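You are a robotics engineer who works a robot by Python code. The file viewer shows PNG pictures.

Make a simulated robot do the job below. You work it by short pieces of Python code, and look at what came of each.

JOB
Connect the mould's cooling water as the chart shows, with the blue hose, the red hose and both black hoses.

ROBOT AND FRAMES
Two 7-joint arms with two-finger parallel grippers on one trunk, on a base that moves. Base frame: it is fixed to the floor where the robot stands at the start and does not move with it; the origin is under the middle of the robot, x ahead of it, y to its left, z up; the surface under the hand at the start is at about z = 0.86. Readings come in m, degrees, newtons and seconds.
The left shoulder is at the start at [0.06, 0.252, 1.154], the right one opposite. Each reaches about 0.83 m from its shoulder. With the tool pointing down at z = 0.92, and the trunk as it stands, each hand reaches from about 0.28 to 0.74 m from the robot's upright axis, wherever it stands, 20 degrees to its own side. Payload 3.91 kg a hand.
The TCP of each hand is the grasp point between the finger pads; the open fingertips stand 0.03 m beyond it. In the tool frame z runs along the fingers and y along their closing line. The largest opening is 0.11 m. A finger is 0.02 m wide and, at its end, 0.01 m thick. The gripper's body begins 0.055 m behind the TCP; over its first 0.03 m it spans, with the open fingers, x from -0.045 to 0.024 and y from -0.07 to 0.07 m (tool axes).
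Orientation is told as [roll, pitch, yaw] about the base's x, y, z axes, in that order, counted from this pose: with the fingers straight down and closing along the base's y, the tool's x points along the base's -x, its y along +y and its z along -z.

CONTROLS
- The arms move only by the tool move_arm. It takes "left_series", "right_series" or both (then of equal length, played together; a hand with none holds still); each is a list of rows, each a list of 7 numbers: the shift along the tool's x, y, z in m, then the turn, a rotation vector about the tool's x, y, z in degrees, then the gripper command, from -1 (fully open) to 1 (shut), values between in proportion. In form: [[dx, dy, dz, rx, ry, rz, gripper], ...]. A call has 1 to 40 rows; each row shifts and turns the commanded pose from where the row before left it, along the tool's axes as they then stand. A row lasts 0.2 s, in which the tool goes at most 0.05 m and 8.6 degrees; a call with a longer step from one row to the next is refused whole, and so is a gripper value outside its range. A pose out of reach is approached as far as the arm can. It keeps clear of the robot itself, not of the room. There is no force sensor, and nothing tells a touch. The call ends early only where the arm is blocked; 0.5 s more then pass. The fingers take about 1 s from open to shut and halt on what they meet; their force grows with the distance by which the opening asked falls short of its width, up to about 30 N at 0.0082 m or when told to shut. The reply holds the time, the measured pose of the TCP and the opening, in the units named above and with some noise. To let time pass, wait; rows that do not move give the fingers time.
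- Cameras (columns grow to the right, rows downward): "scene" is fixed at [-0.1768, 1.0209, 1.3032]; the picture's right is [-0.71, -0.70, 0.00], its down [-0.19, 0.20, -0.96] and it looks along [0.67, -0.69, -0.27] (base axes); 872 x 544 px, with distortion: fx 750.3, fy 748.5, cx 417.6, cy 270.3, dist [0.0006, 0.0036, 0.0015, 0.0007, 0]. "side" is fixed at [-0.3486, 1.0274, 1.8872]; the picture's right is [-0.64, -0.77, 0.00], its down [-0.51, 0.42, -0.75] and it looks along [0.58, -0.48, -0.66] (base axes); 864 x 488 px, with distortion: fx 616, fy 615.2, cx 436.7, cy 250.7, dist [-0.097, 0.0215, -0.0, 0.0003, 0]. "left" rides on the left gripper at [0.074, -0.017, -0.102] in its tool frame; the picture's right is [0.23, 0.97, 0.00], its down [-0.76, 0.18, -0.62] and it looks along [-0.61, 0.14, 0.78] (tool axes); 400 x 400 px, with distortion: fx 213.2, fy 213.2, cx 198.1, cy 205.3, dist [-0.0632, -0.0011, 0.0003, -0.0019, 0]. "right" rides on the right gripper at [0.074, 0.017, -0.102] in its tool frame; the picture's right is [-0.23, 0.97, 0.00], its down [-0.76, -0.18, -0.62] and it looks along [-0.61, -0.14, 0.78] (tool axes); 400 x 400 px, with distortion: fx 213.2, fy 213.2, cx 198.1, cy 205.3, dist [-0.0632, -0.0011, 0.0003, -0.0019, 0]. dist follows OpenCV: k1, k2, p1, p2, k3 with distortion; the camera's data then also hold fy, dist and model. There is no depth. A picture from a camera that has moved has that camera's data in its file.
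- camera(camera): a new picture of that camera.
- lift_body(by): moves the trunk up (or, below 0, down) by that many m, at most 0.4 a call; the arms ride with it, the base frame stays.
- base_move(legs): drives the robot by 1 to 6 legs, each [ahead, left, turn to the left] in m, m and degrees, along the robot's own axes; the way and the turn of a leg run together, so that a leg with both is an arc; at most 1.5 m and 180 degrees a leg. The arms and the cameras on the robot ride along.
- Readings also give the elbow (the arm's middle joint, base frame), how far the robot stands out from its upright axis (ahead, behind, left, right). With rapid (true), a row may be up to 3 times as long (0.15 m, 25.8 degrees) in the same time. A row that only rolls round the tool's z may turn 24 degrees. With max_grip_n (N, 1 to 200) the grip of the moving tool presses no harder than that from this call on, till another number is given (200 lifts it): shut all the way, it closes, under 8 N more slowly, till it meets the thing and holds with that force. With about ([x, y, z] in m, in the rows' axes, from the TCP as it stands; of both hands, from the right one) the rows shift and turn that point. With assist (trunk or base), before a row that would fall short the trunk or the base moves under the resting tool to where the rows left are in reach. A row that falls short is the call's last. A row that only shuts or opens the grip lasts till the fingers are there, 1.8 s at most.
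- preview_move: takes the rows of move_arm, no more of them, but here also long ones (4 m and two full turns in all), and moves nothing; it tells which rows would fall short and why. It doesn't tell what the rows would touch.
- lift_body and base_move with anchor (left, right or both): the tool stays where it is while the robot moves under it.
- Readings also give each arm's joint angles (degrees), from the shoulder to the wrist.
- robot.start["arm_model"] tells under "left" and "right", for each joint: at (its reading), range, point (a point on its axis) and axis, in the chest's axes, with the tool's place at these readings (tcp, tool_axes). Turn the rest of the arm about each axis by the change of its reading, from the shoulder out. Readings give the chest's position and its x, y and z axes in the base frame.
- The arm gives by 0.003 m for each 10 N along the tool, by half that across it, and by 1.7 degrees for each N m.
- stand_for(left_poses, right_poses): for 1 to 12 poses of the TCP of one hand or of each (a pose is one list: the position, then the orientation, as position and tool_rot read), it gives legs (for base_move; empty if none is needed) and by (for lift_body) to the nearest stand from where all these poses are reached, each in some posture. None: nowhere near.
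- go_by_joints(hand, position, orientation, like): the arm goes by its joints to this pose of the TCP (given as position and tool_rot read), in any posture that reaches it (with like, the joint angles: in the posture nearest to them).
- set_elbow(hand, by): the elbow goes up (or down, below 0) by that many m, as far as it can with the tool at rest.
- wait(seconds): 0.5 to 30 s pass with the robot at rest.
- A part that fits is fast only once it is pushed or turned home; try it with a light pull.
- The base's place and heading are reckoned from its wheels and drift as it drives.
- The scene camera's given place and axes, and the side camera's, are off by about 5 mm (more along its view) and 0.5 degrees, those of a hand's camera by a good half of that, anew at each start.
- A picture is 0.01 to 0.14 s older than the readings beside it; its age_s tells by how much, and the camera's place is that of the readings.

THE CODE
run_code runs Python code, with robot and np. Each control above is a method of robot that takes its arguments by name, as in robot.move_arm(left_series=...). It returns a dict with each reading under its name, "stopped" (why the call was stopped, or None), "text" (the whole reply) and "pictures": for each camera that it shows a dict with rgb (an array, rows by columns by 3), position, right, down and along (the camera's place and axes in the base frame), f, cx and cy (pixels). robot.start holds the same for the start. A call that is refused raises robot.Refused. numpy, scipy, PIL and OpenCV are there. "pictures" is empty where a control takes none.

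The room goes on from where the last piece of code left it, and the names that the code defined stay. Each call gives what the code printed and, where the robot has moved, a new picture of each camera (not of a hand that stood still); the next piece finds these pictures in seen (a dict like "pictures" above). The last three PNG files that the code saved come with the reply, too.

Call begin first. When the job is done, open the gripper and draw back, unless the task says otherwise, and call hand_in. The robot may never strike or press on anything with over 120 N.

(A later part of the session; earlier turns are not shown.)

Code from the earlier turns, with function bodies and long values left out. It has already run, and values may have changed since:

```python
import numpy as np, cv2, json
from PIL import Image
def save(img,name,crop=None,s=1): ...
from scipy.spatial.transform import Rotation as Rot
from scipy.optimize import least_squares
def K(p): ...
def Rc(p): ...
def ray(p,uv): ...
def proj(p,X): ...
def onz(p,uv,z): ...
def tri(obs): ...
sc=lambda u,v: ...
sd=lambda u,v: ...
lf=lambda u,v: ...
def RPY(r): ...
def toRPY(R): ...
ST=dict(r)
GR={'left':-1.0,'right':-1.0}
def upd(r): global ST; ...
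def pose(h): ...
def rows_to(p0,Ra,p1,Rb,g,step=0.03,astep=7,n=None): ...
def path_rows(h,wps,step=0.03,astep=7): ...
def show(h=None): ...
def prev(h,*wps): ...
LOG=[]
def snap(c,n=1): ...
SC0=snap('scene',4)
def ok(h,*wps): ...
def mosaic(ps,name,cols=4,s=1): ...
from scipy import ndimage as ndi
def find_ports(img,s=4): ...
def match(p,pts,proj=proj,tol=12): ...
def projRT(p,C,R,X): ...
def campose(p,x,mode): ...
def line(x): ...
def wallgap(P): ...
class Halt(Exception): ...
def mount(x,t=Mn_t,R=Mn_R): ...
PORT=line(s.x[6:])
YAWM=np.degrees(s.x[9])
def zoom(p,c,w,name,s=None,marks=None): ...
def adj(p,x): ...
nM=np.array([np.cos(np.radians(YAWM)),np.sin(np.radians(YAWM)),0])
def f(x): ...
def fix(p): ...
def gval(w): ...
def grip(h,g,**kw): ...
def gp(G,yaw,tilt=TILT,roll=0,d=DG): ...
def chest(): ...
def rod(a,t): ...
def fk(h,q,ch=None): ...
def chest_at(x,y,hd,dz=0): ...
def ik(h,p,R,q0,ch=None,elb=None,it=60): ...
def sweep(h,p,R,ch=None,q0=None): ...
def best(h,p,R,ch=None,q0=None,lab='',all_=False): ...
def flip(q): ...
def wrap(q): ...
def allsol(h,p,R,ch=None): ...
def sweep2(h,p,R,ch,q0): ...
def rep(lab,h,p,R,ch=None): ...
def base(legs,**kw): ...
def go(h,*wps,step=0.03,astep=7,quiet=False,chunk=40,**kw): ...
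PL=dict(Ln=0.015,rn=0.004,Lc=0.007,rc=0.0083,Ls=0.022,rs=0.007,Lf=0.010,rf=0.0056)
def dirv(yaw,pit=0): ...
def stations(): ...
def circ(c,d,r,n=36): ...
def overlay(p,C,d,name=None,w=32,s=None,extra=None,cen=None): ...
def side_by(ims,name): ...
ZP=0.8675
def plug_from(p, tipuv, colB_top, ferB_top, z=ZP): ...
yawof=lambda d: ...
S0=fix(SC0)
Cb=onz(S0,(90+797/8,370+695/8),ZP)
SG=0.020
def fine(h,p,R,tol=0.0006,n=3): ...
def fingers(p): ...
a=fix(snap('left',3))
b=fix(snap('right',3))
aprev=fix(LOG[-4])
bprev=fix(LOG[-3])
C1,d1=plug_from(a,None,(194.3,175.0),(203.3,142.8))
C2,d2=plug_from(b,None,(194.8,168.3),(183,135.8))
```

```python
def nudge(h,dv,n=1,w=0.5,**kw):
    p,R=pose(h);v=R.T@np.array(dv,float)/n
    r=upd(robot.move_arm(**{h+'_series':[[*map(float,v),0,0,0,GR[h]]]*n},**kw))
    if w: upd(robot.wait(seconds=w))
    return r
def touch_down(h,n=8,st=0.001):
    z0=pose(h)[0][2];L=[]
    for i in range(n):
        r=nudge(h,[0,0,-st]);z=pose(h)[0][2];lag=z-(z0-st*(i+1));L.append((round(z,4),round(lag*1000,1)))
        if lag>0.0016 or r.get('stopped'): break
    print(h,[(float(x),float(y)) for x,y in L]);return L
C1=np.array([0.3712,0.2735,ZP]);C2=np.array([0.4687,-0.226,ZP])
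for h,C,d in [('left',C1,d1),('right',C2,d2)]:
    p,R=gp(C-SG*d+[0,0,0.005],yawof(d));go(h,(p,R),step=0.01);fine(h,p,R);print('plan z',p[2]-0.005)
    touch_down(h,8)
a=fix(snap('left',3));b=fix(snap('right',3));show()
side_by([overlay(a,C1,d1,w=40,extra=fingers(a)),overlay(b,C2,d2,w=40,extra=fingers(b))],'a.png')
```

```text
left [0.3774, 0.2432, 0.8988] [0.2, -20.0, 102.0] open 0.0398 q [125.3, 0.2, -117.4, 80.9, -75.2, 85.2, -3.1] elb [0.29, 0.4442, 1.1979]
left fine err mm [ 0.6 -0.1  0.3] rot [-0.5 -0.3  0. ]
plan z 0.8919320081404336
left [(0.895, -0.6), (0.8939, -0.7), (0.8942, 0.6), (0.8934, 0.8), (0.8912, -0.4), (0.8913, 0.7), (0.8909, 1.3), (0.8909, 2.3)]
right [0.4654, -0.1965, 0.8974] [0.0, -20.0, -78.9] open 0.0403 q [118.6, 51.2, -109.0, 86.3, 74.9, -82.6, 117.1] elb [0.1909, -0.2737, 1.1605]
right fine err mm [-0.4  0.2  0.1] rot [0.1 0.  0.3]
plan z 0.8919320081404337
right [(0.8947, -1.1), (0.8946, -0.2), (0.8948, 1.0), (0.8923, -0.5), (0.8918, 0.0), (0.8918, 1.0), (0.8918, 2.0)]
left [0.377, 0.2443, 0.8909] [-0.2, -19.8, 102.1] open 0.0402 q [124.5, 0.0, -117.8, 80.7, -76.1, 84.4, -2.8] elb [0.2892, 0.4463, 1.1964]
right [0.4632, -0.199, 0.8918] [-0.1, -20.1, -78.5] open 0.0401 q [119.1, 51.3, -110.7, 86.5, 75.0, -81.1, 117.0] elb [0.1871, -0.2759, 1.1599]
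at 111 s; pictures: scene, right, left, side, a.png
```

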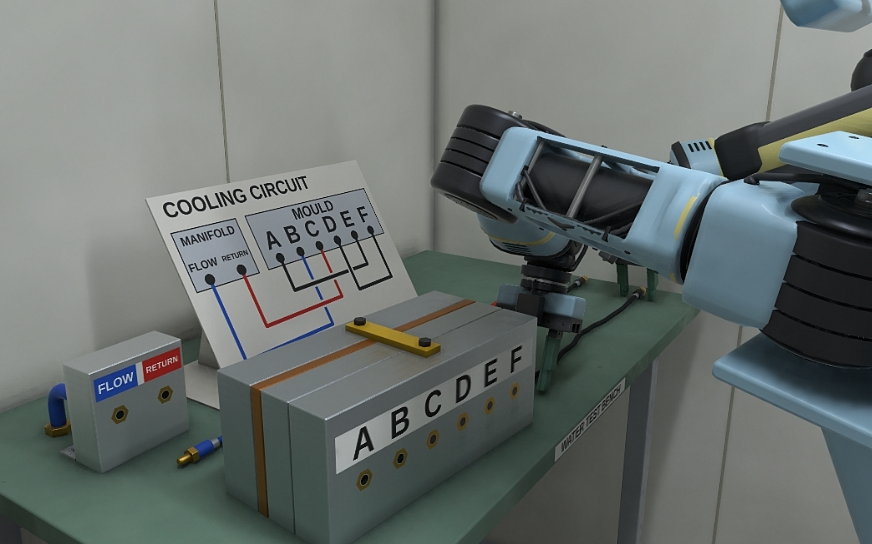

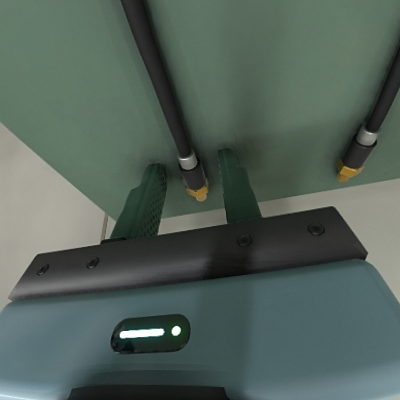

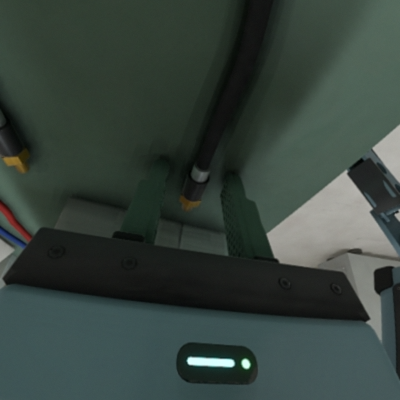

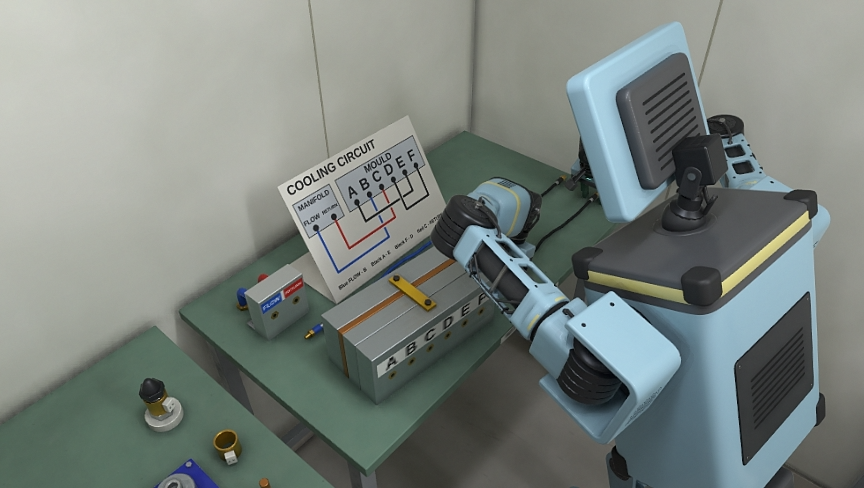

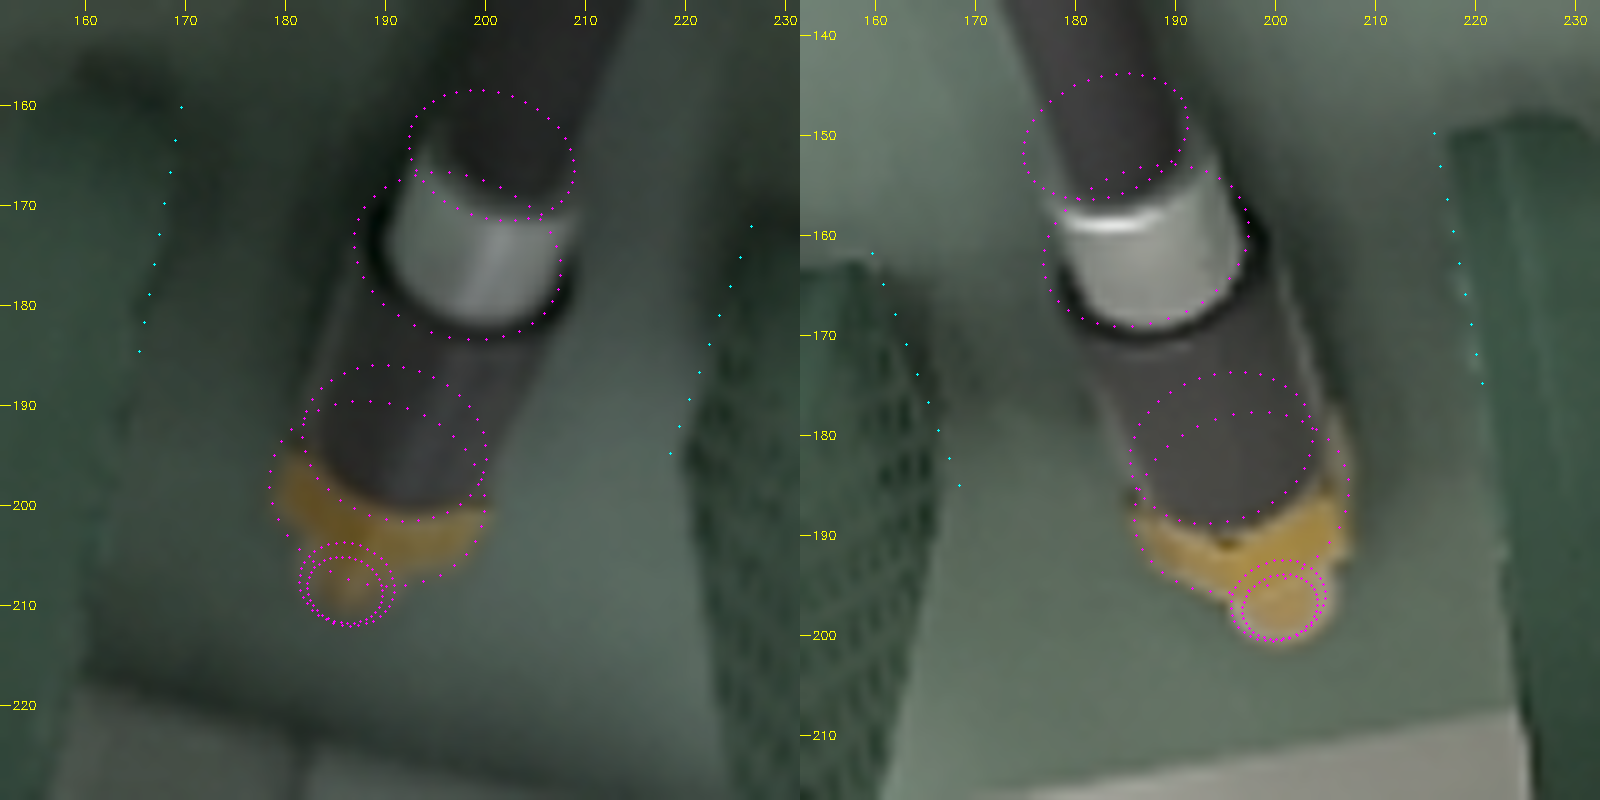

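```python
for h in GR: nudge(h,[0,0,0.0018]);grip(h,1.0)
show()
a=fix(snap('left',3));b=fix(snap('right',3))
side_by([overlay(a,C1,d1,w=40,extra=fingers(a)),overlay(b,C2,d2,w=40,extra=fingers(b))],'a.png')
def both(wl,wr,step=0.02,astep=6,chunk=40):
    pl,Rl=pose('left');pr,Rr=pose('right');L=[];Rr_=[]
    for (ql,Ql),(qr,Qr) in zip(wl,wr):
        Ql=RPY(Ql) if np.ndim(Ql)==1 else Ql;Qr=RPY(Qr) if np.ndim(Qr)==1 else Qr;ql=np.array(ql,float);qr=np.array(qr,float)
        n=max(len(rows_to(pl,Rl,ql,Ql,0,step,astep)),len(rows_to(pr,Rr,qr,Qr,0,step,astep)))
        L+=rows_to(pl,Rl,ql,Ql,GR['left'],n=n);Rr_+=rows_to(pr,Rr,qr,Qr,GR['right'],n=n);pl,Rl,pr,Rr=ql,Ql,qr,Qr
    t=robot.preview_move(left_series=L[:40],right_series=Rr_[:40])['text']
    if not t.startswith('every row is in reach'): print(t);raise Halt('preview')
    for i in range(0,len(L),chunk):
        g0=wallgap(ST['right_elbow'])
        r=upd(robot.move_arm(left_series=L[i:i+chunk],right_series=Rr_[i:i+chunk]))
        if r.get('stopped'): show();raise Halt(r['stopped'])
        g1=wallgap(ST['right_elbow'])
        if g1<0.08 and g1<g0-0.002: show();raise Halt('elbow near wall %.3f'%g1)
    upd(robot.wait(seconds=0.5));show()
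pl,Rl=pose('left');pr,Rr=pose('right')
both([(pl+[0,0,0.03],Rl)],[(pr+[-0.003,0.015,0.03],Rr)],step=0.01)
a=fix(snap('left',3));b=fix(snap('right',3))
side_by([zoom(a,(192,188),40,None,10),zoom(b,(192,176),40,None,10)],'b.png')
```

```text
left opening 0.0142
right opening 0.0146
left [0.3775, 0.2454, 0.8923] [-0.4, -19.7, 102.2] open 0.0142 q [124.7, 0.2, -117.9, 81.2, -76.2, 84.3, -2.5] elb [0.2942, 0.4463, 1.1957]
right [0.4631, -0.1977, 0.8918] [0.0, -19.8, -78.7] open 0.0146 q [119.0, 51.3, -110.5, 86.3, 75.3, -81.2, 117.0] elb [0.1872, -0.2759, 1.1563]
left [0.3772, 0.2442, 0.9211] [-0.4, -19.8, 102.1] open 0.0142 q [127.3, 1.0, -115.9, 82.3, -74.5, 86.7, -2.8] elb [0.2875, 0.4515, 1.2103]
right [0.4598, -0.1829, 0.9204] [-0.1, -19.8, -78.7] open 0.0146 q [121.5, 51.3, -108.7, 89.1, 76.5, -85.5, 118.3] elb [0.1916, -0.2726, 1.1684]
at 118 s; pictures: scene, right, left, side, a.png, b.png
```

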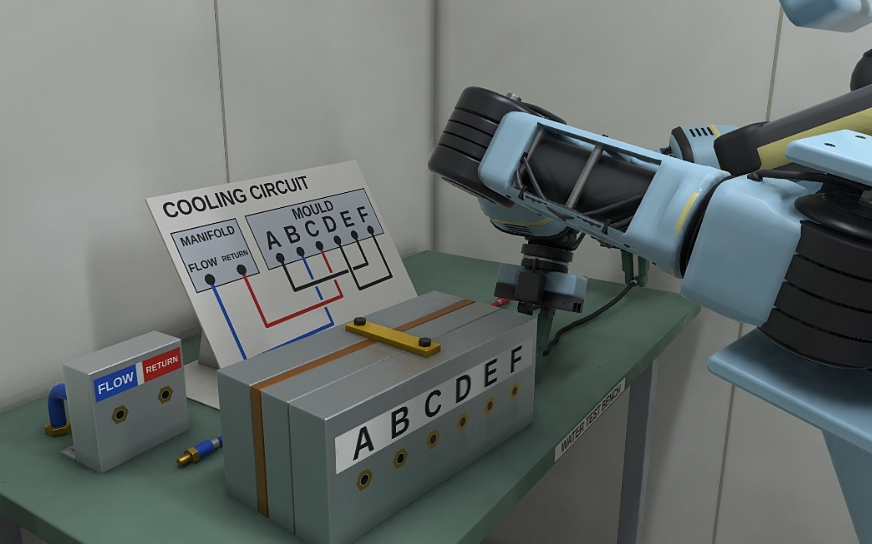

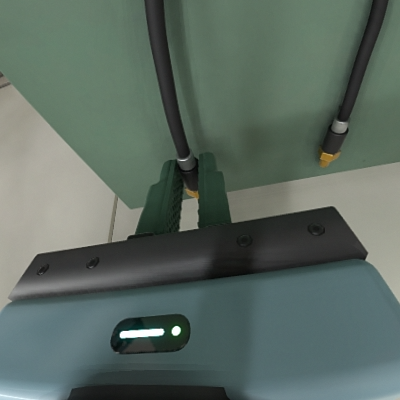

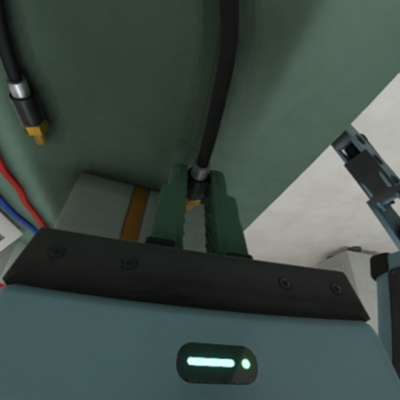

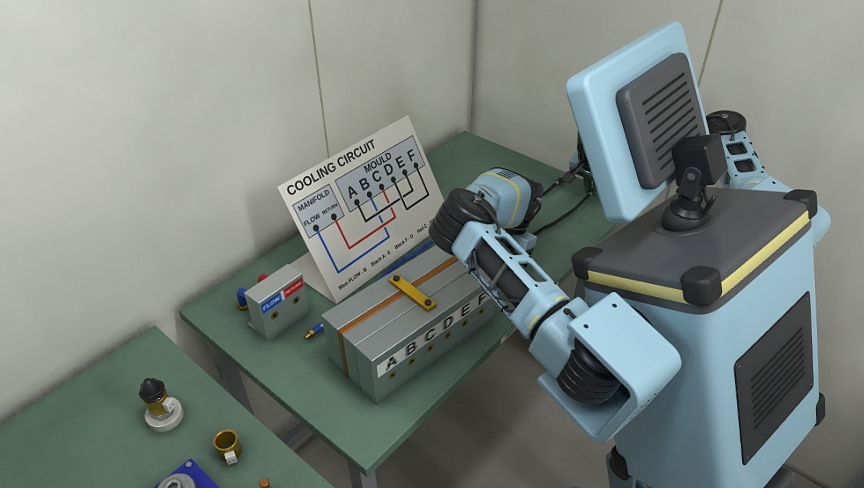

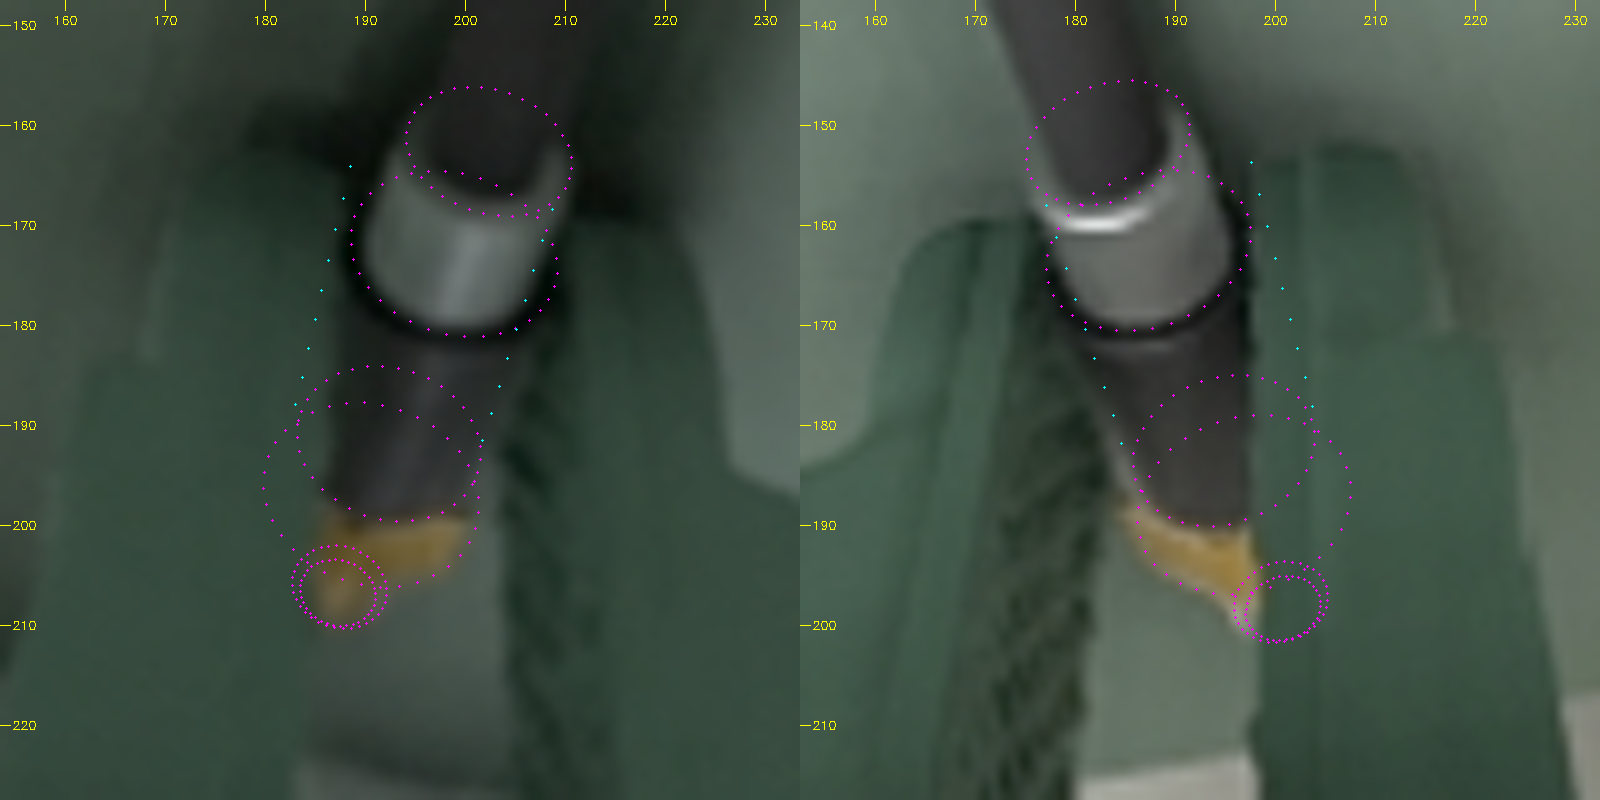

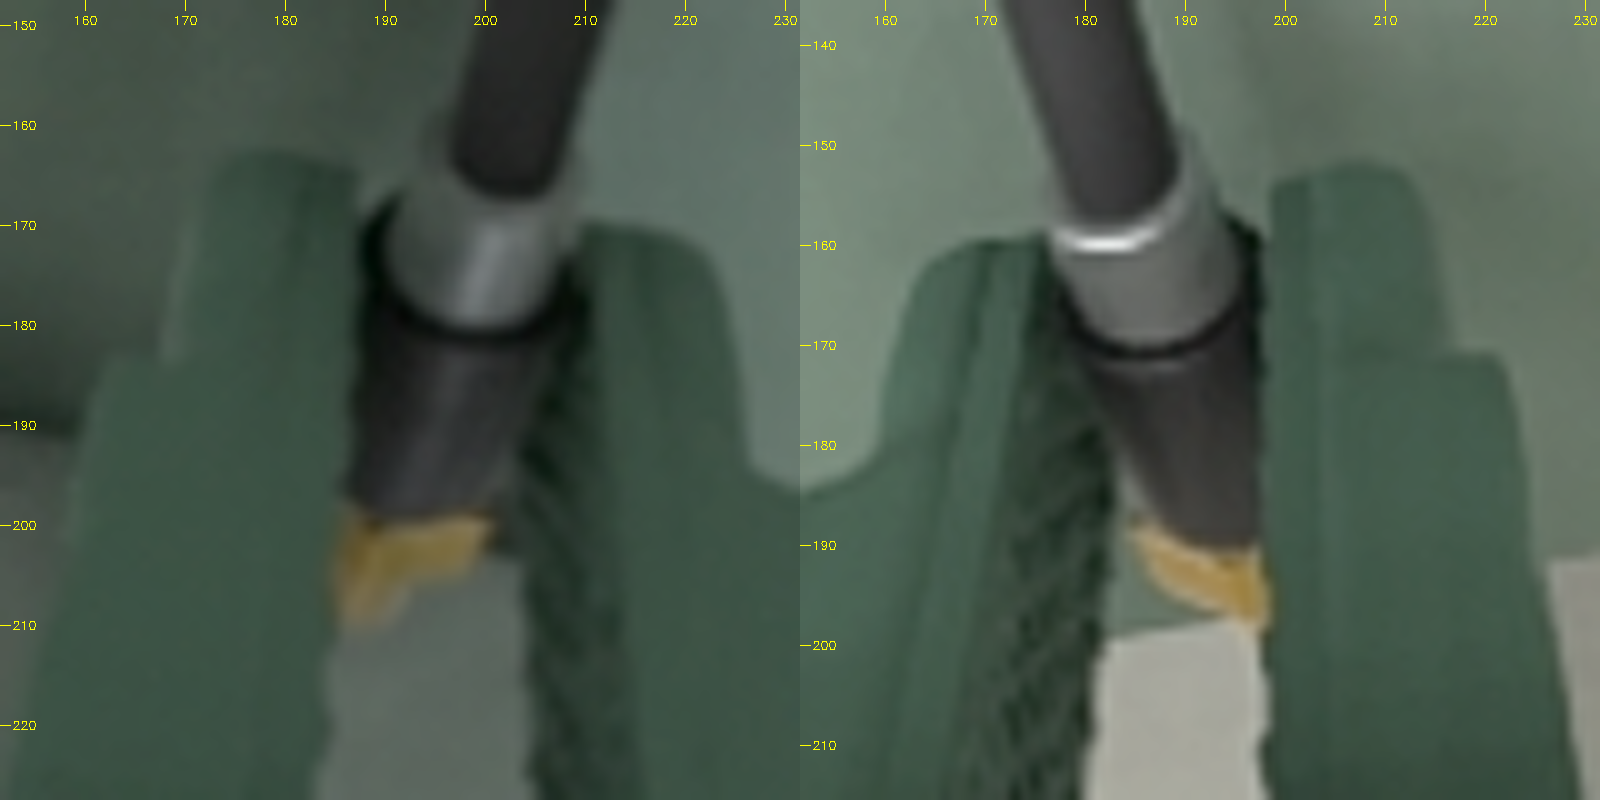

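```python
GL,GRt=LOG[-4],LOG[-3]
def inhand(p,C,d): 
    c=p['tR'].T@(C-p['tp']);dd=p['tR'].T@d;print(p['cam'],'collar in tool',c,'dir',dd,'pitch',np.degrees(np.arctan2(dd[2],-dd[0])));return c,dd
IH={'left':inhand(GL,C1,d1),'right':inhand(GRt,C2,d2)}
both([gp([0.36,0.24,0.98],95),gp([0.34,0.25,1.04],65),gp([0.30,0.30,1.05],30)],[gp([0.43,-0.15,0.98],-72),gp([0.38,-0.06,1.04],-45),gp([0.32,0.04,1.05],-20)],chunk=6)
```

```text
left collar in tool [-0.0188  0.0005  0.0331] dir [-0.9415  0.0022  0.3371] pitch 19.699613519741852
right collar in tool [-0.0189 -0.0001  0.0326] dir [-0.9409 -0.0014  0.3387] pitch 19.800000000000004
left [0.2944, 0.2946, 1.0766] [0.1, -20.1, 30.1] open 0.0142 q [143.7, 21.5, -99.7, 122.4, -82.2, 89.6, -52.4] elb [0.2423, 0.5683, 1.3071]
right [0.3121, 0.0409, 1.076] [0.1, -19.9, -20.1] open 0.0146 q [135.9, 43.7, -93.3, 130.7, 89.8, -94.2, 106.0] elb [0.2035, -0.242, 1.2506]
at 123 s; pictures: scene, right, left, side
```

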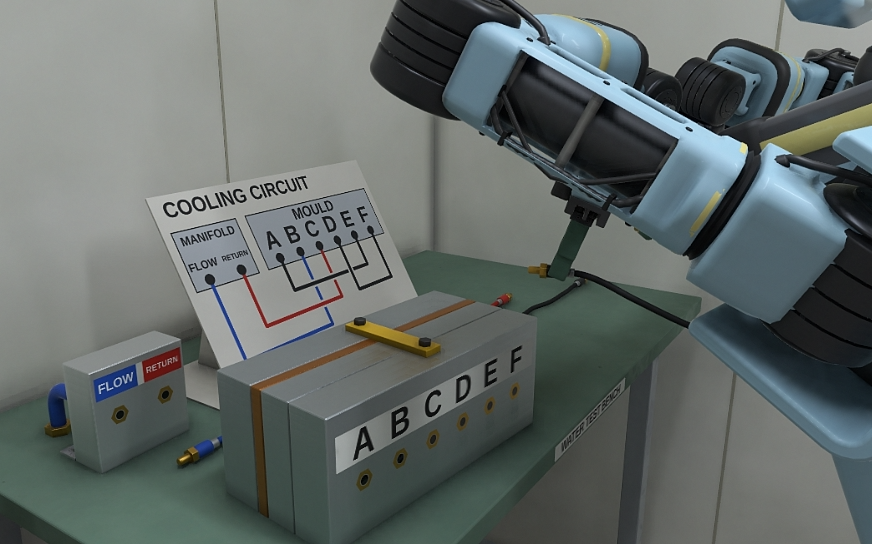

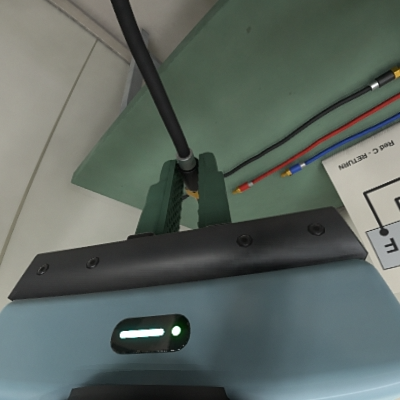

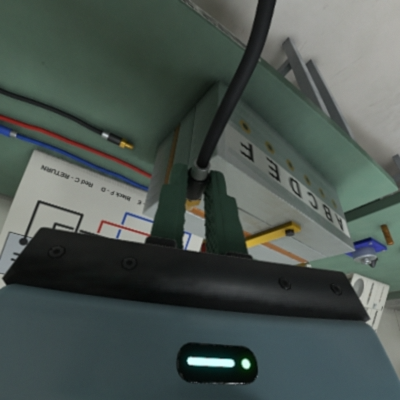

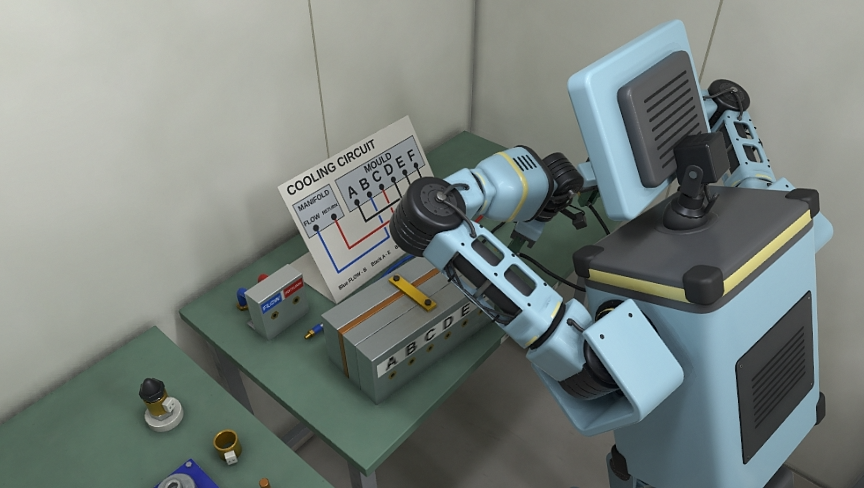

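```python
s1=fix(snap('scene',3));pl,Rl=pose('left')
overlay(s1,pl+Rl@IH['left'][0],Rl@IH['left'][1],'a.png',w=36,extra=fingers(dict(tp=pl,tR=Rl,ST=ST,cam='left')))
base([[-0.11,0.16,0]]);show()
```

```text
base [-0.2106, 0.3769, -0.4] chest [-0.174, 0.3782, 1.1663] out [0.438, 0.283, 0.409, 0.525]
left [0.1806, 0.4525, 1.0758] [0.0, -20.1, 29.9] open 0.0142 q [143.7, 21.5, -99.6, 122.3, -82.2, 89.6, -52.3] elb [0.1275, 0.724, 1.3086]
right [0.1964, 0.1994, 1.0764] [0.2, -20.0, -20.3] open 0.0146 q [135.9, 43.8, -93.3, 130.7, 89.8, -94.2, 106.0] elb [0.0876, -0.0816, 1.2528]
at 125 s; pictures: scene, right, left, side, a.png
```

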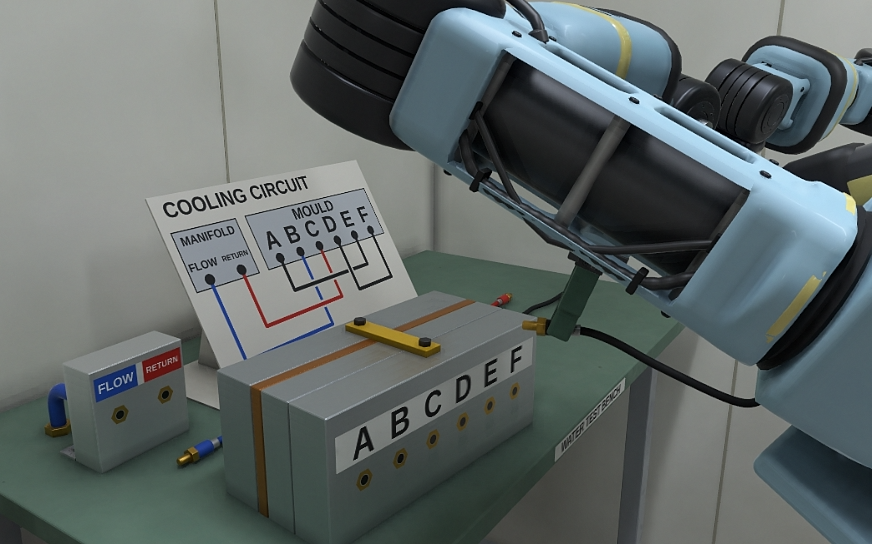

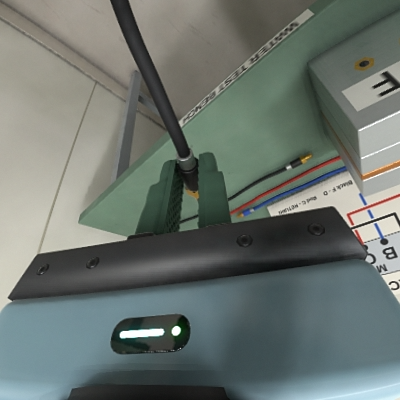

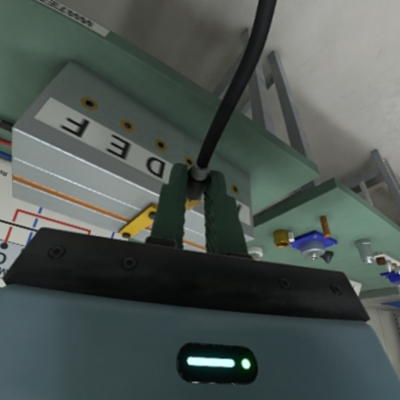

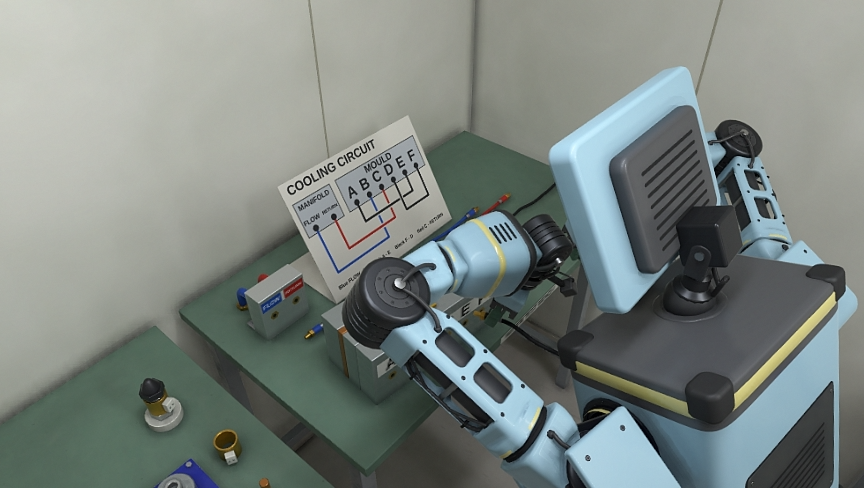

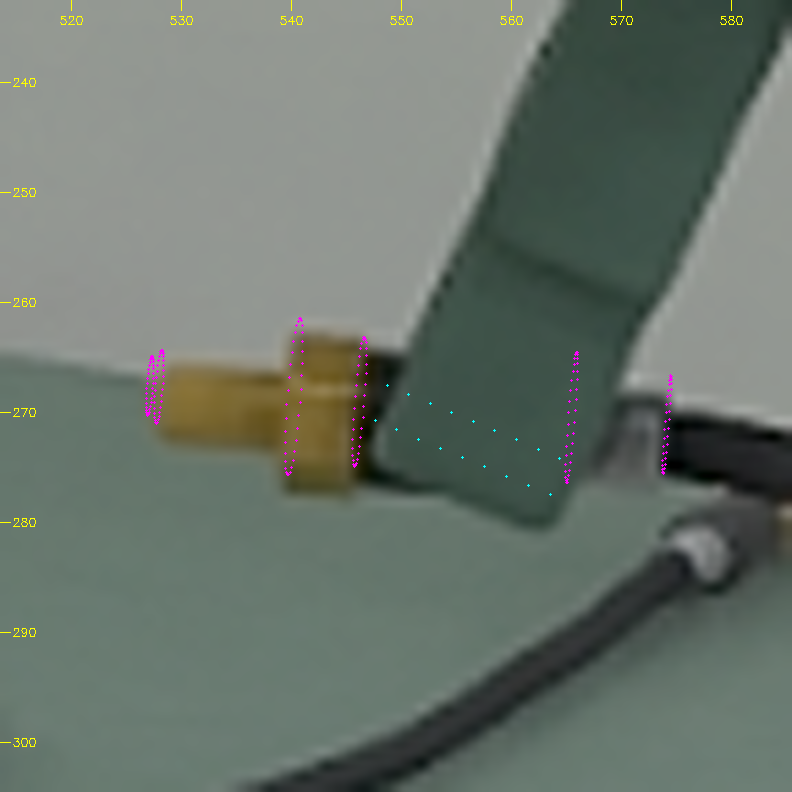

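```python
PL['Ln']=0.015
def pf(h,Cw,yaw,roll=0,pit=0):
    c,dd=IH[h];tl=np.degrees(np.arctan2(dd[2],-dd[0]));yo=np.degrees(np.arcsin(dd[1]))
    R=Rot.from_euler('z',yaw-yo,degrees=True).as_matrix()@Rot.from_euler('x',roll,degrees=True).as_matrix()@RPY([0,-tl-pit,0])
    return np.array(Cw,float)-R@c,R
tM=np.array([-nM[1],nM[0],0]);Z=np.array([0,0,1.])
both([pf('left',PORT['B']-0.07*nM+0.10*Z,10),pf('left',PORT['A']-0.055*nM+0.03*Z,YAWM)],[pf('right',PORT['F']-0.08*nM-0.06*tM+0.10*Z,-5),pf('right',PORT['F']-0.055*nM+0.03*Z,YAWM)])
a=fix(snap('left',3));b=fix(snap('right',3))
save(a['rgb'],'a.png',None,2.5);save(b['rgb'],'b.png',None,2.5)
for p in (a,b): print({k:(v.round(1),proj(p,PORT[k]).round(1)) for k,v in match(p,PORT).items()})
```

```text
left [0.2049, 0.6132, 0.9728] [0.2, -19.5, 4.1] open 0.0142 q [131.5, 57.3, -111.4, 135.6, -108.1, 76.4, -95.1] elb [0.0415, 0.8938, 1.2126]
right [0.2229, 0.3625, 0.9734] [0.0, -19.6, 4.0] open 0.0146 q [122.1, 17.2, -99.7, 115.4, 73.7, -81.8, 96.3] elb [0.1639, 0.0562, 1.2007]
{'B': (array([138.4, 191.9]), array([135. , 192.9])), 'C': (array([ 88.1, 182.9]), array([ 85.4, 184. ])), 'D': (array([ 37.5, 173.8]), array([ 35.1, 175. ]))}
{'C': (array([356.2, 164.8]), array([352.2, 167. ])), 'D': (array([305.9, 174.2]), array([303., 176.])), 'E': (array([256.4, 183.3]), array([254.3, 185. ]))}
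at 129 s; pictures: scene, right, left, side, a.png, b.png
```

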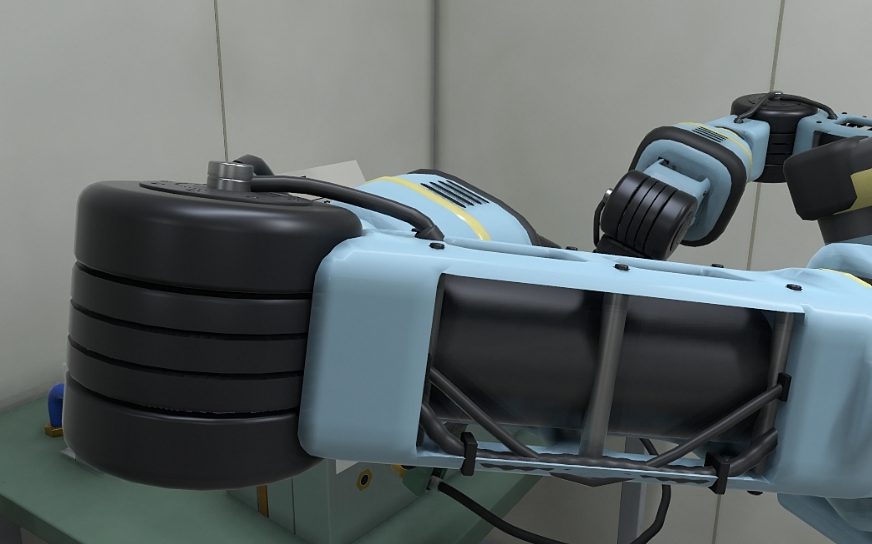

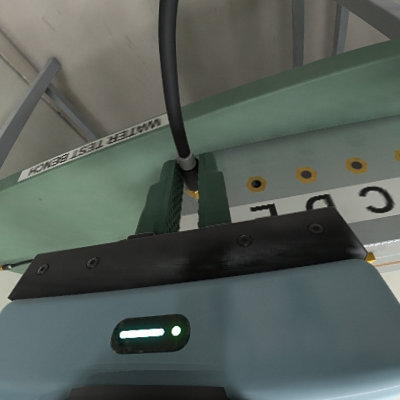

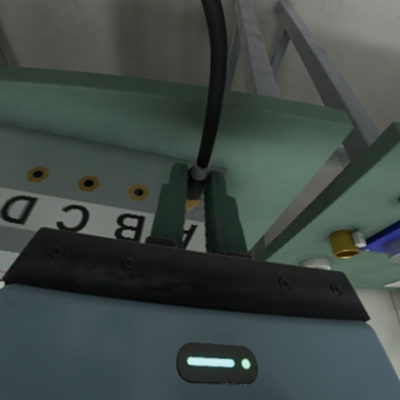

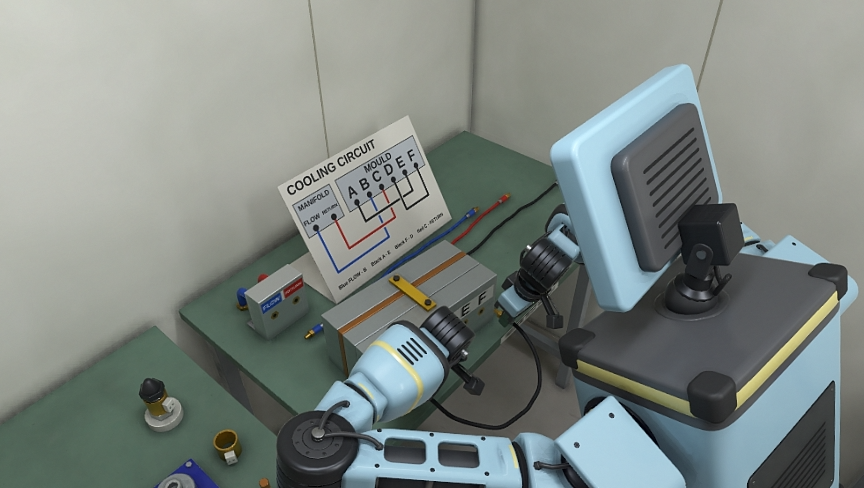

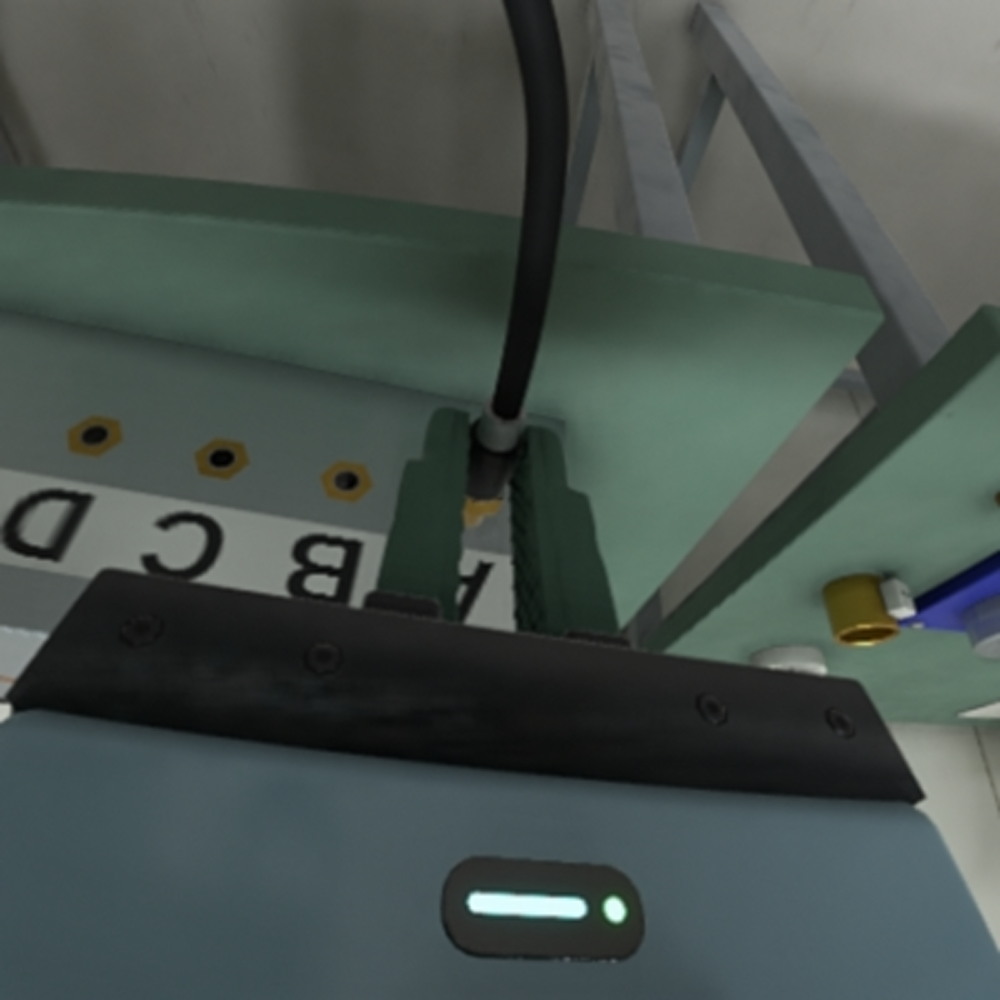

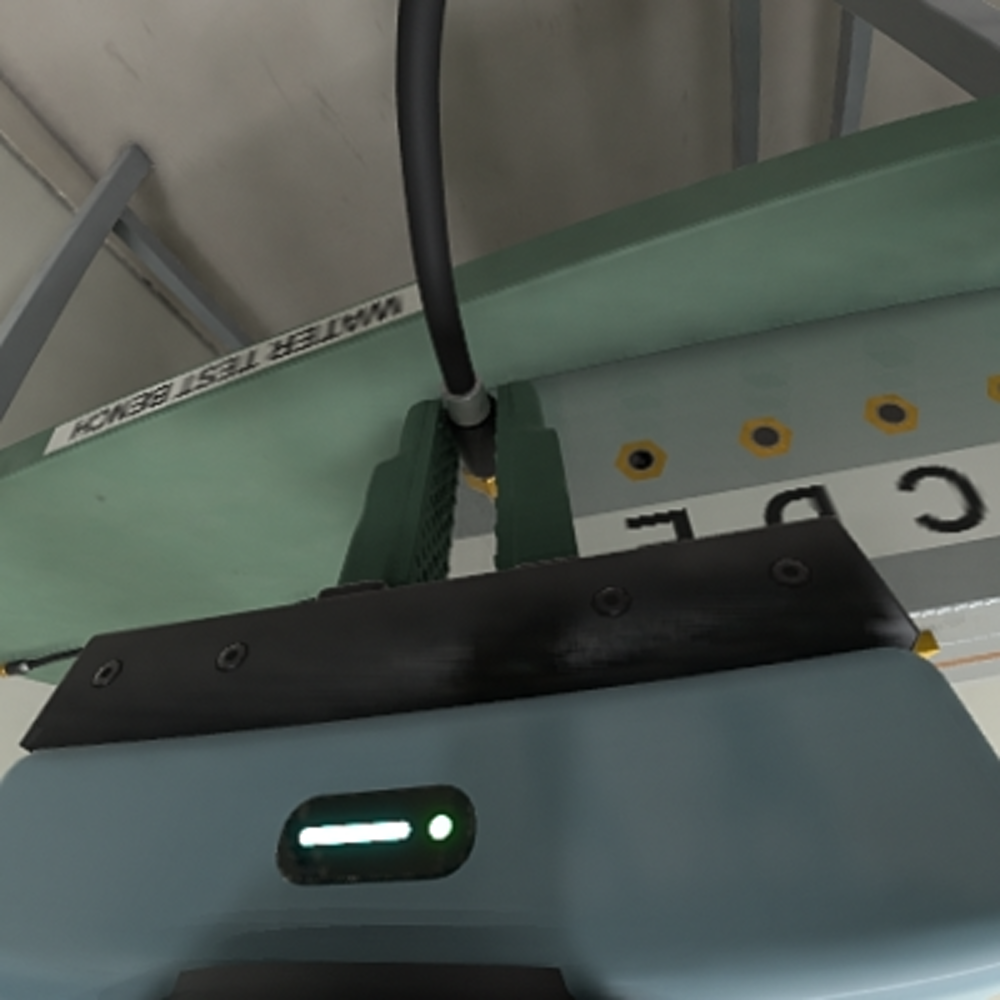

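```python
def find_ports(img,s=4):
    im=cv2.resize(img,None,fx=s,fy=s,interpolation=cv2.INTER_CUBIC).astype(float)
    im=cv2.GaussianBlur(im,(0,0),1.5)
    r,g,b=im[...,0],im[...,1],im[...,2];q=(r-b)/(r+b+20)
    m=(q>0.14)&(r>g*0.98)&(g>r*0.55)
    f=ndi.binary_fill_holes(m);lab,n=ndi.label(f);out=[]
    for i,sl in enumerate(ndi.find_objects(lab)):
        fm=lab[sl]==i+1;hm=fm&~m[sl]
        if hm.sum()<6*s*s or not 0.1<hm.sum()/fm.sum()<0.55: continue
        y0,x0=sl[0].start,sl[1].start
        c1=np.array(ndi.center_of_mass(hm));c2=np.array(ndi.center_of_mass(fm))
        c=(c1+c2)/2 if np.linalg.norm(c1-c2)<0.6*s else c1
        if np.linalg.norm(c1-c2)>2*s: continue
        out.append(((x0+c[1]+.5)/s-.5,(y0+c[0]+.5)/s-.5,hm.sum()/s/s))
    return out
PORT0={k:v.copy() for k,v in PORT.items()};YAW0=YAWM
def ports_at(x):
    Rz=Rot.from_euler('z',x[3]).as_matrix();c=PORT0['C']
    return {k:c+x[:3]+Rz@(v-c) for k,v in PORT0.items()}
XM=np.zeros(4)
def register(ps,prior=(0.01,0.01,0.003,0.01),x0=None,use=None,setit=True,tol=12):
    global XM,PORT,YAWM,nM,tM
    x0=XM.copy() if x0 is None else x0
    ob=[(p,k,uv) for p in ps for k,uv in match(p,{k:v for k,v in ports_at(x0).items() if use is None or k in use},tol=tol).items()]
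    f=lambda x:np.concatenate([(proj(p,ports_at(x)[k])-uv)/0.3 for p,k,uv in ob]+[(x-x0)/np.array(prior)])
    s=least_squares(f,x0);print('reg',''.join(k for _,k,_ in ob),'mm',(s.x[:3]*1000).round(1),'deg %.2f'%np.degrees(s.x[3]),'rms px %.2f'%(0.3*np.sqrt(np.mean(s.fun[:-4]**2))))
    if setit:
        XM=s.x;PORT=ports_at(XM);YAWM=YAW0+np.degrees(XM[3]);nM=dirv(YAWM);tM=np.array([-nM[1],nM[0],0])
    return ports_at(s.x)
r=upd(robot.set_elbow(hand='left',by=0.05));upd(robot.wait(seconds=0.5));show('left')
VL=[fix(snap('left',2))];VR=[b]
for off in [-0.055*nM-0.025*tM+0.0*Z,-0.04*nM-0.03*tM+0.06*Z,-0.035*nM-0.025*tM+0.01*Z,-0.035*nM]:
    go('left',pf('left',PORT['A']+off,YAWM),step=0.015,quiet=True);VL.append(fix(snap('left',2)))
for p in VL: register([p],setit=False)
register(VR,setit=False);register(VL);show()
```

```text
left [0.2046, 0.6129, 0.974] [0.1, -19.5, 4.1] open 0.0142 q [148.1, 52.3, -128.6, 135.9, -104.8, 66.4, -92.0] elb [0.0436, 0.8775, 1.2636]
reg BCD mm [-2.8  3.   0.7] deg 0.02 rms px 0.02
reg CD mm [-2.7  2.8  0.8] deg -0.07 rms px 0.03
reg CDE mm [-3.7  2.4 -0. ] deg 0.04 rms px 0.04
reg CD mm [-4.1  2.9  0.5] deg 0.08 rms px 0.05
reg BCD mm [-2.1  2.8 -0.3] deg -0.17 rms px 0.04
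reg CDE mm [-5.   0.8  2. ] deg 0.03 rms px 0.03
reg BCDCDCDECDBCD mm [-3.1  2.9  0.4] deg -0.34 rms px 0.41
left [0.2252, 0.6131, 0.9418] [0.0, -19.6, 4.0] open 0.0142 q [138.8, 52.4, -124.9, 131.5, -110.2, 66.3, -93.3] elb [0.0564, 0.8775, 1.2338]
right [0.2228, 0.3625, 0.9735] [0.0, -19.6, 4.0] open 0.0146 q [123.6, 17.3, -99.5, 115.7, 74.6, -81.9, 96.4] elb [0.1718, 0.0537, 1.1982]
at 137 s; pictures: scene, left, side
```

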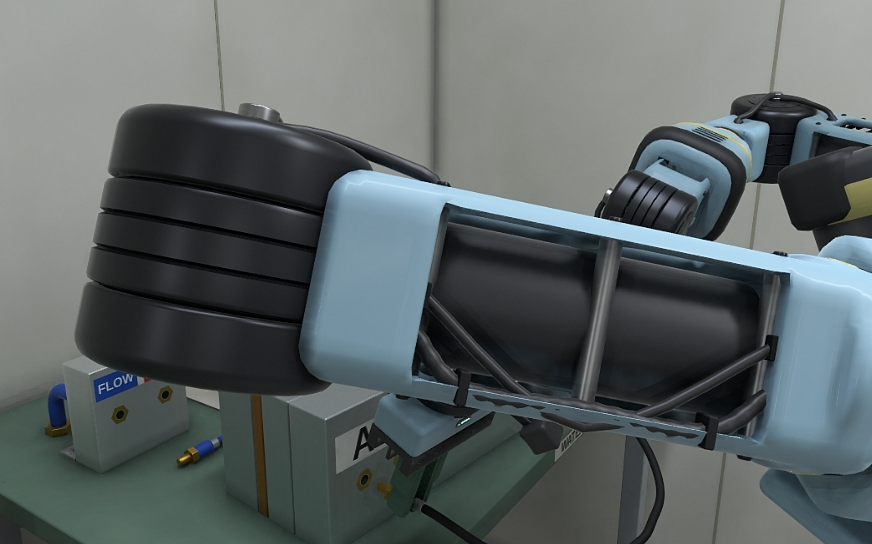

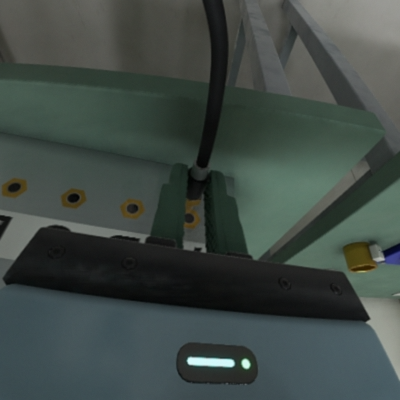

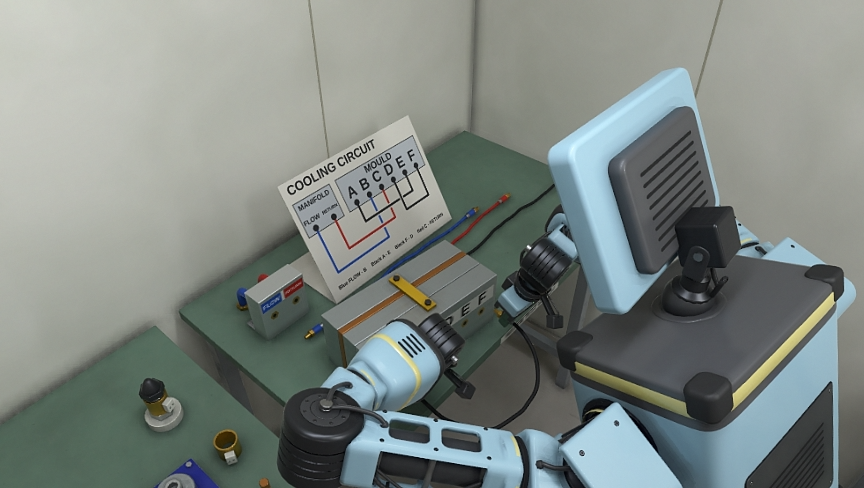

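```python
def fixed_now(p):
    q=fix(p);Rz=Rot.from_euler('z',XM[3]).as_matrix();c=PORT0['C']
    q['position']=c+XM[:3]+Rz@(np.array(q['position'])-c);q['right'],q['down'],q['along']=Rc(q)@Rz.T;return q
def plug_now(h):
    p,R=pose(h);return p+R@IH[h][0],R@IH[h][1]
def rel(h,P,n):
    C,d=plug_now(h);t=np.array([-n[1],n[0],0]);T=C+PL['Ln']*d-P
    print(h,'tip rel port: along %.1f left %.1f up %.1f mm | collar gap %.1f | yaw err %.1f pitch %.1f'%(T@n*1e3,T@t*1e3,T[2]*1e3,-(C-P)@n*1e3,np.degrees(np.arcsin(d@t)),np.degrees(np.arcsin(d[2]))))
    return T
def check(h,k,name='a.png',reg=True,P=None,n=None,w=36):
    a=fix(snap(h,3));s1=snap('scene',3)
    if reg: register([a],prior=(0.003,0.003,0.002,0.002),tol=6)
    s1=fixed_now(s1);P=PORT[k] if P is None else P;n=nM if n is None else n
    C,d=plug_now(h);rel(h,P,n);ex=[circ(P,n,0.0047),P+np.outer(np.linspace(-0.03,0,16),n)]
    side_by([overlay(a,C,d,w=w,extra=ex),overlay(s1,C,d,w=w,extra=ex,cen=P-0.015*n)],name);return a,s1
p,R=pf('left',PORT['A']-0.021*nM,YAWM);go('left',(p,R),step=0.01);fine('left',p,R)
a,s1=check('left','A')
```

```text
left [0.235, 0.6192, 0.944] [0.0, -19.6, 4.0] open 0.0142 q [139.0, 52.9, -124.7, 129.8, -109.2, 66.0, -95.7] elb [0.0536, 0.8765, 1.2342]
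left fine err mm [-1.3  0.3 -1.6] rot [-0.1 -0.1  0.3]
reg BC mm [-2.6  2.3  0.8] deg -0.33 rms px 0.11
left tip rel port: along -5.2 left 0.4 up 1.1 mm | collar gap 20.2 | yaw err 0.3 pitch -0.1
at 142 s; pictures: scene, left, side, a.png
```

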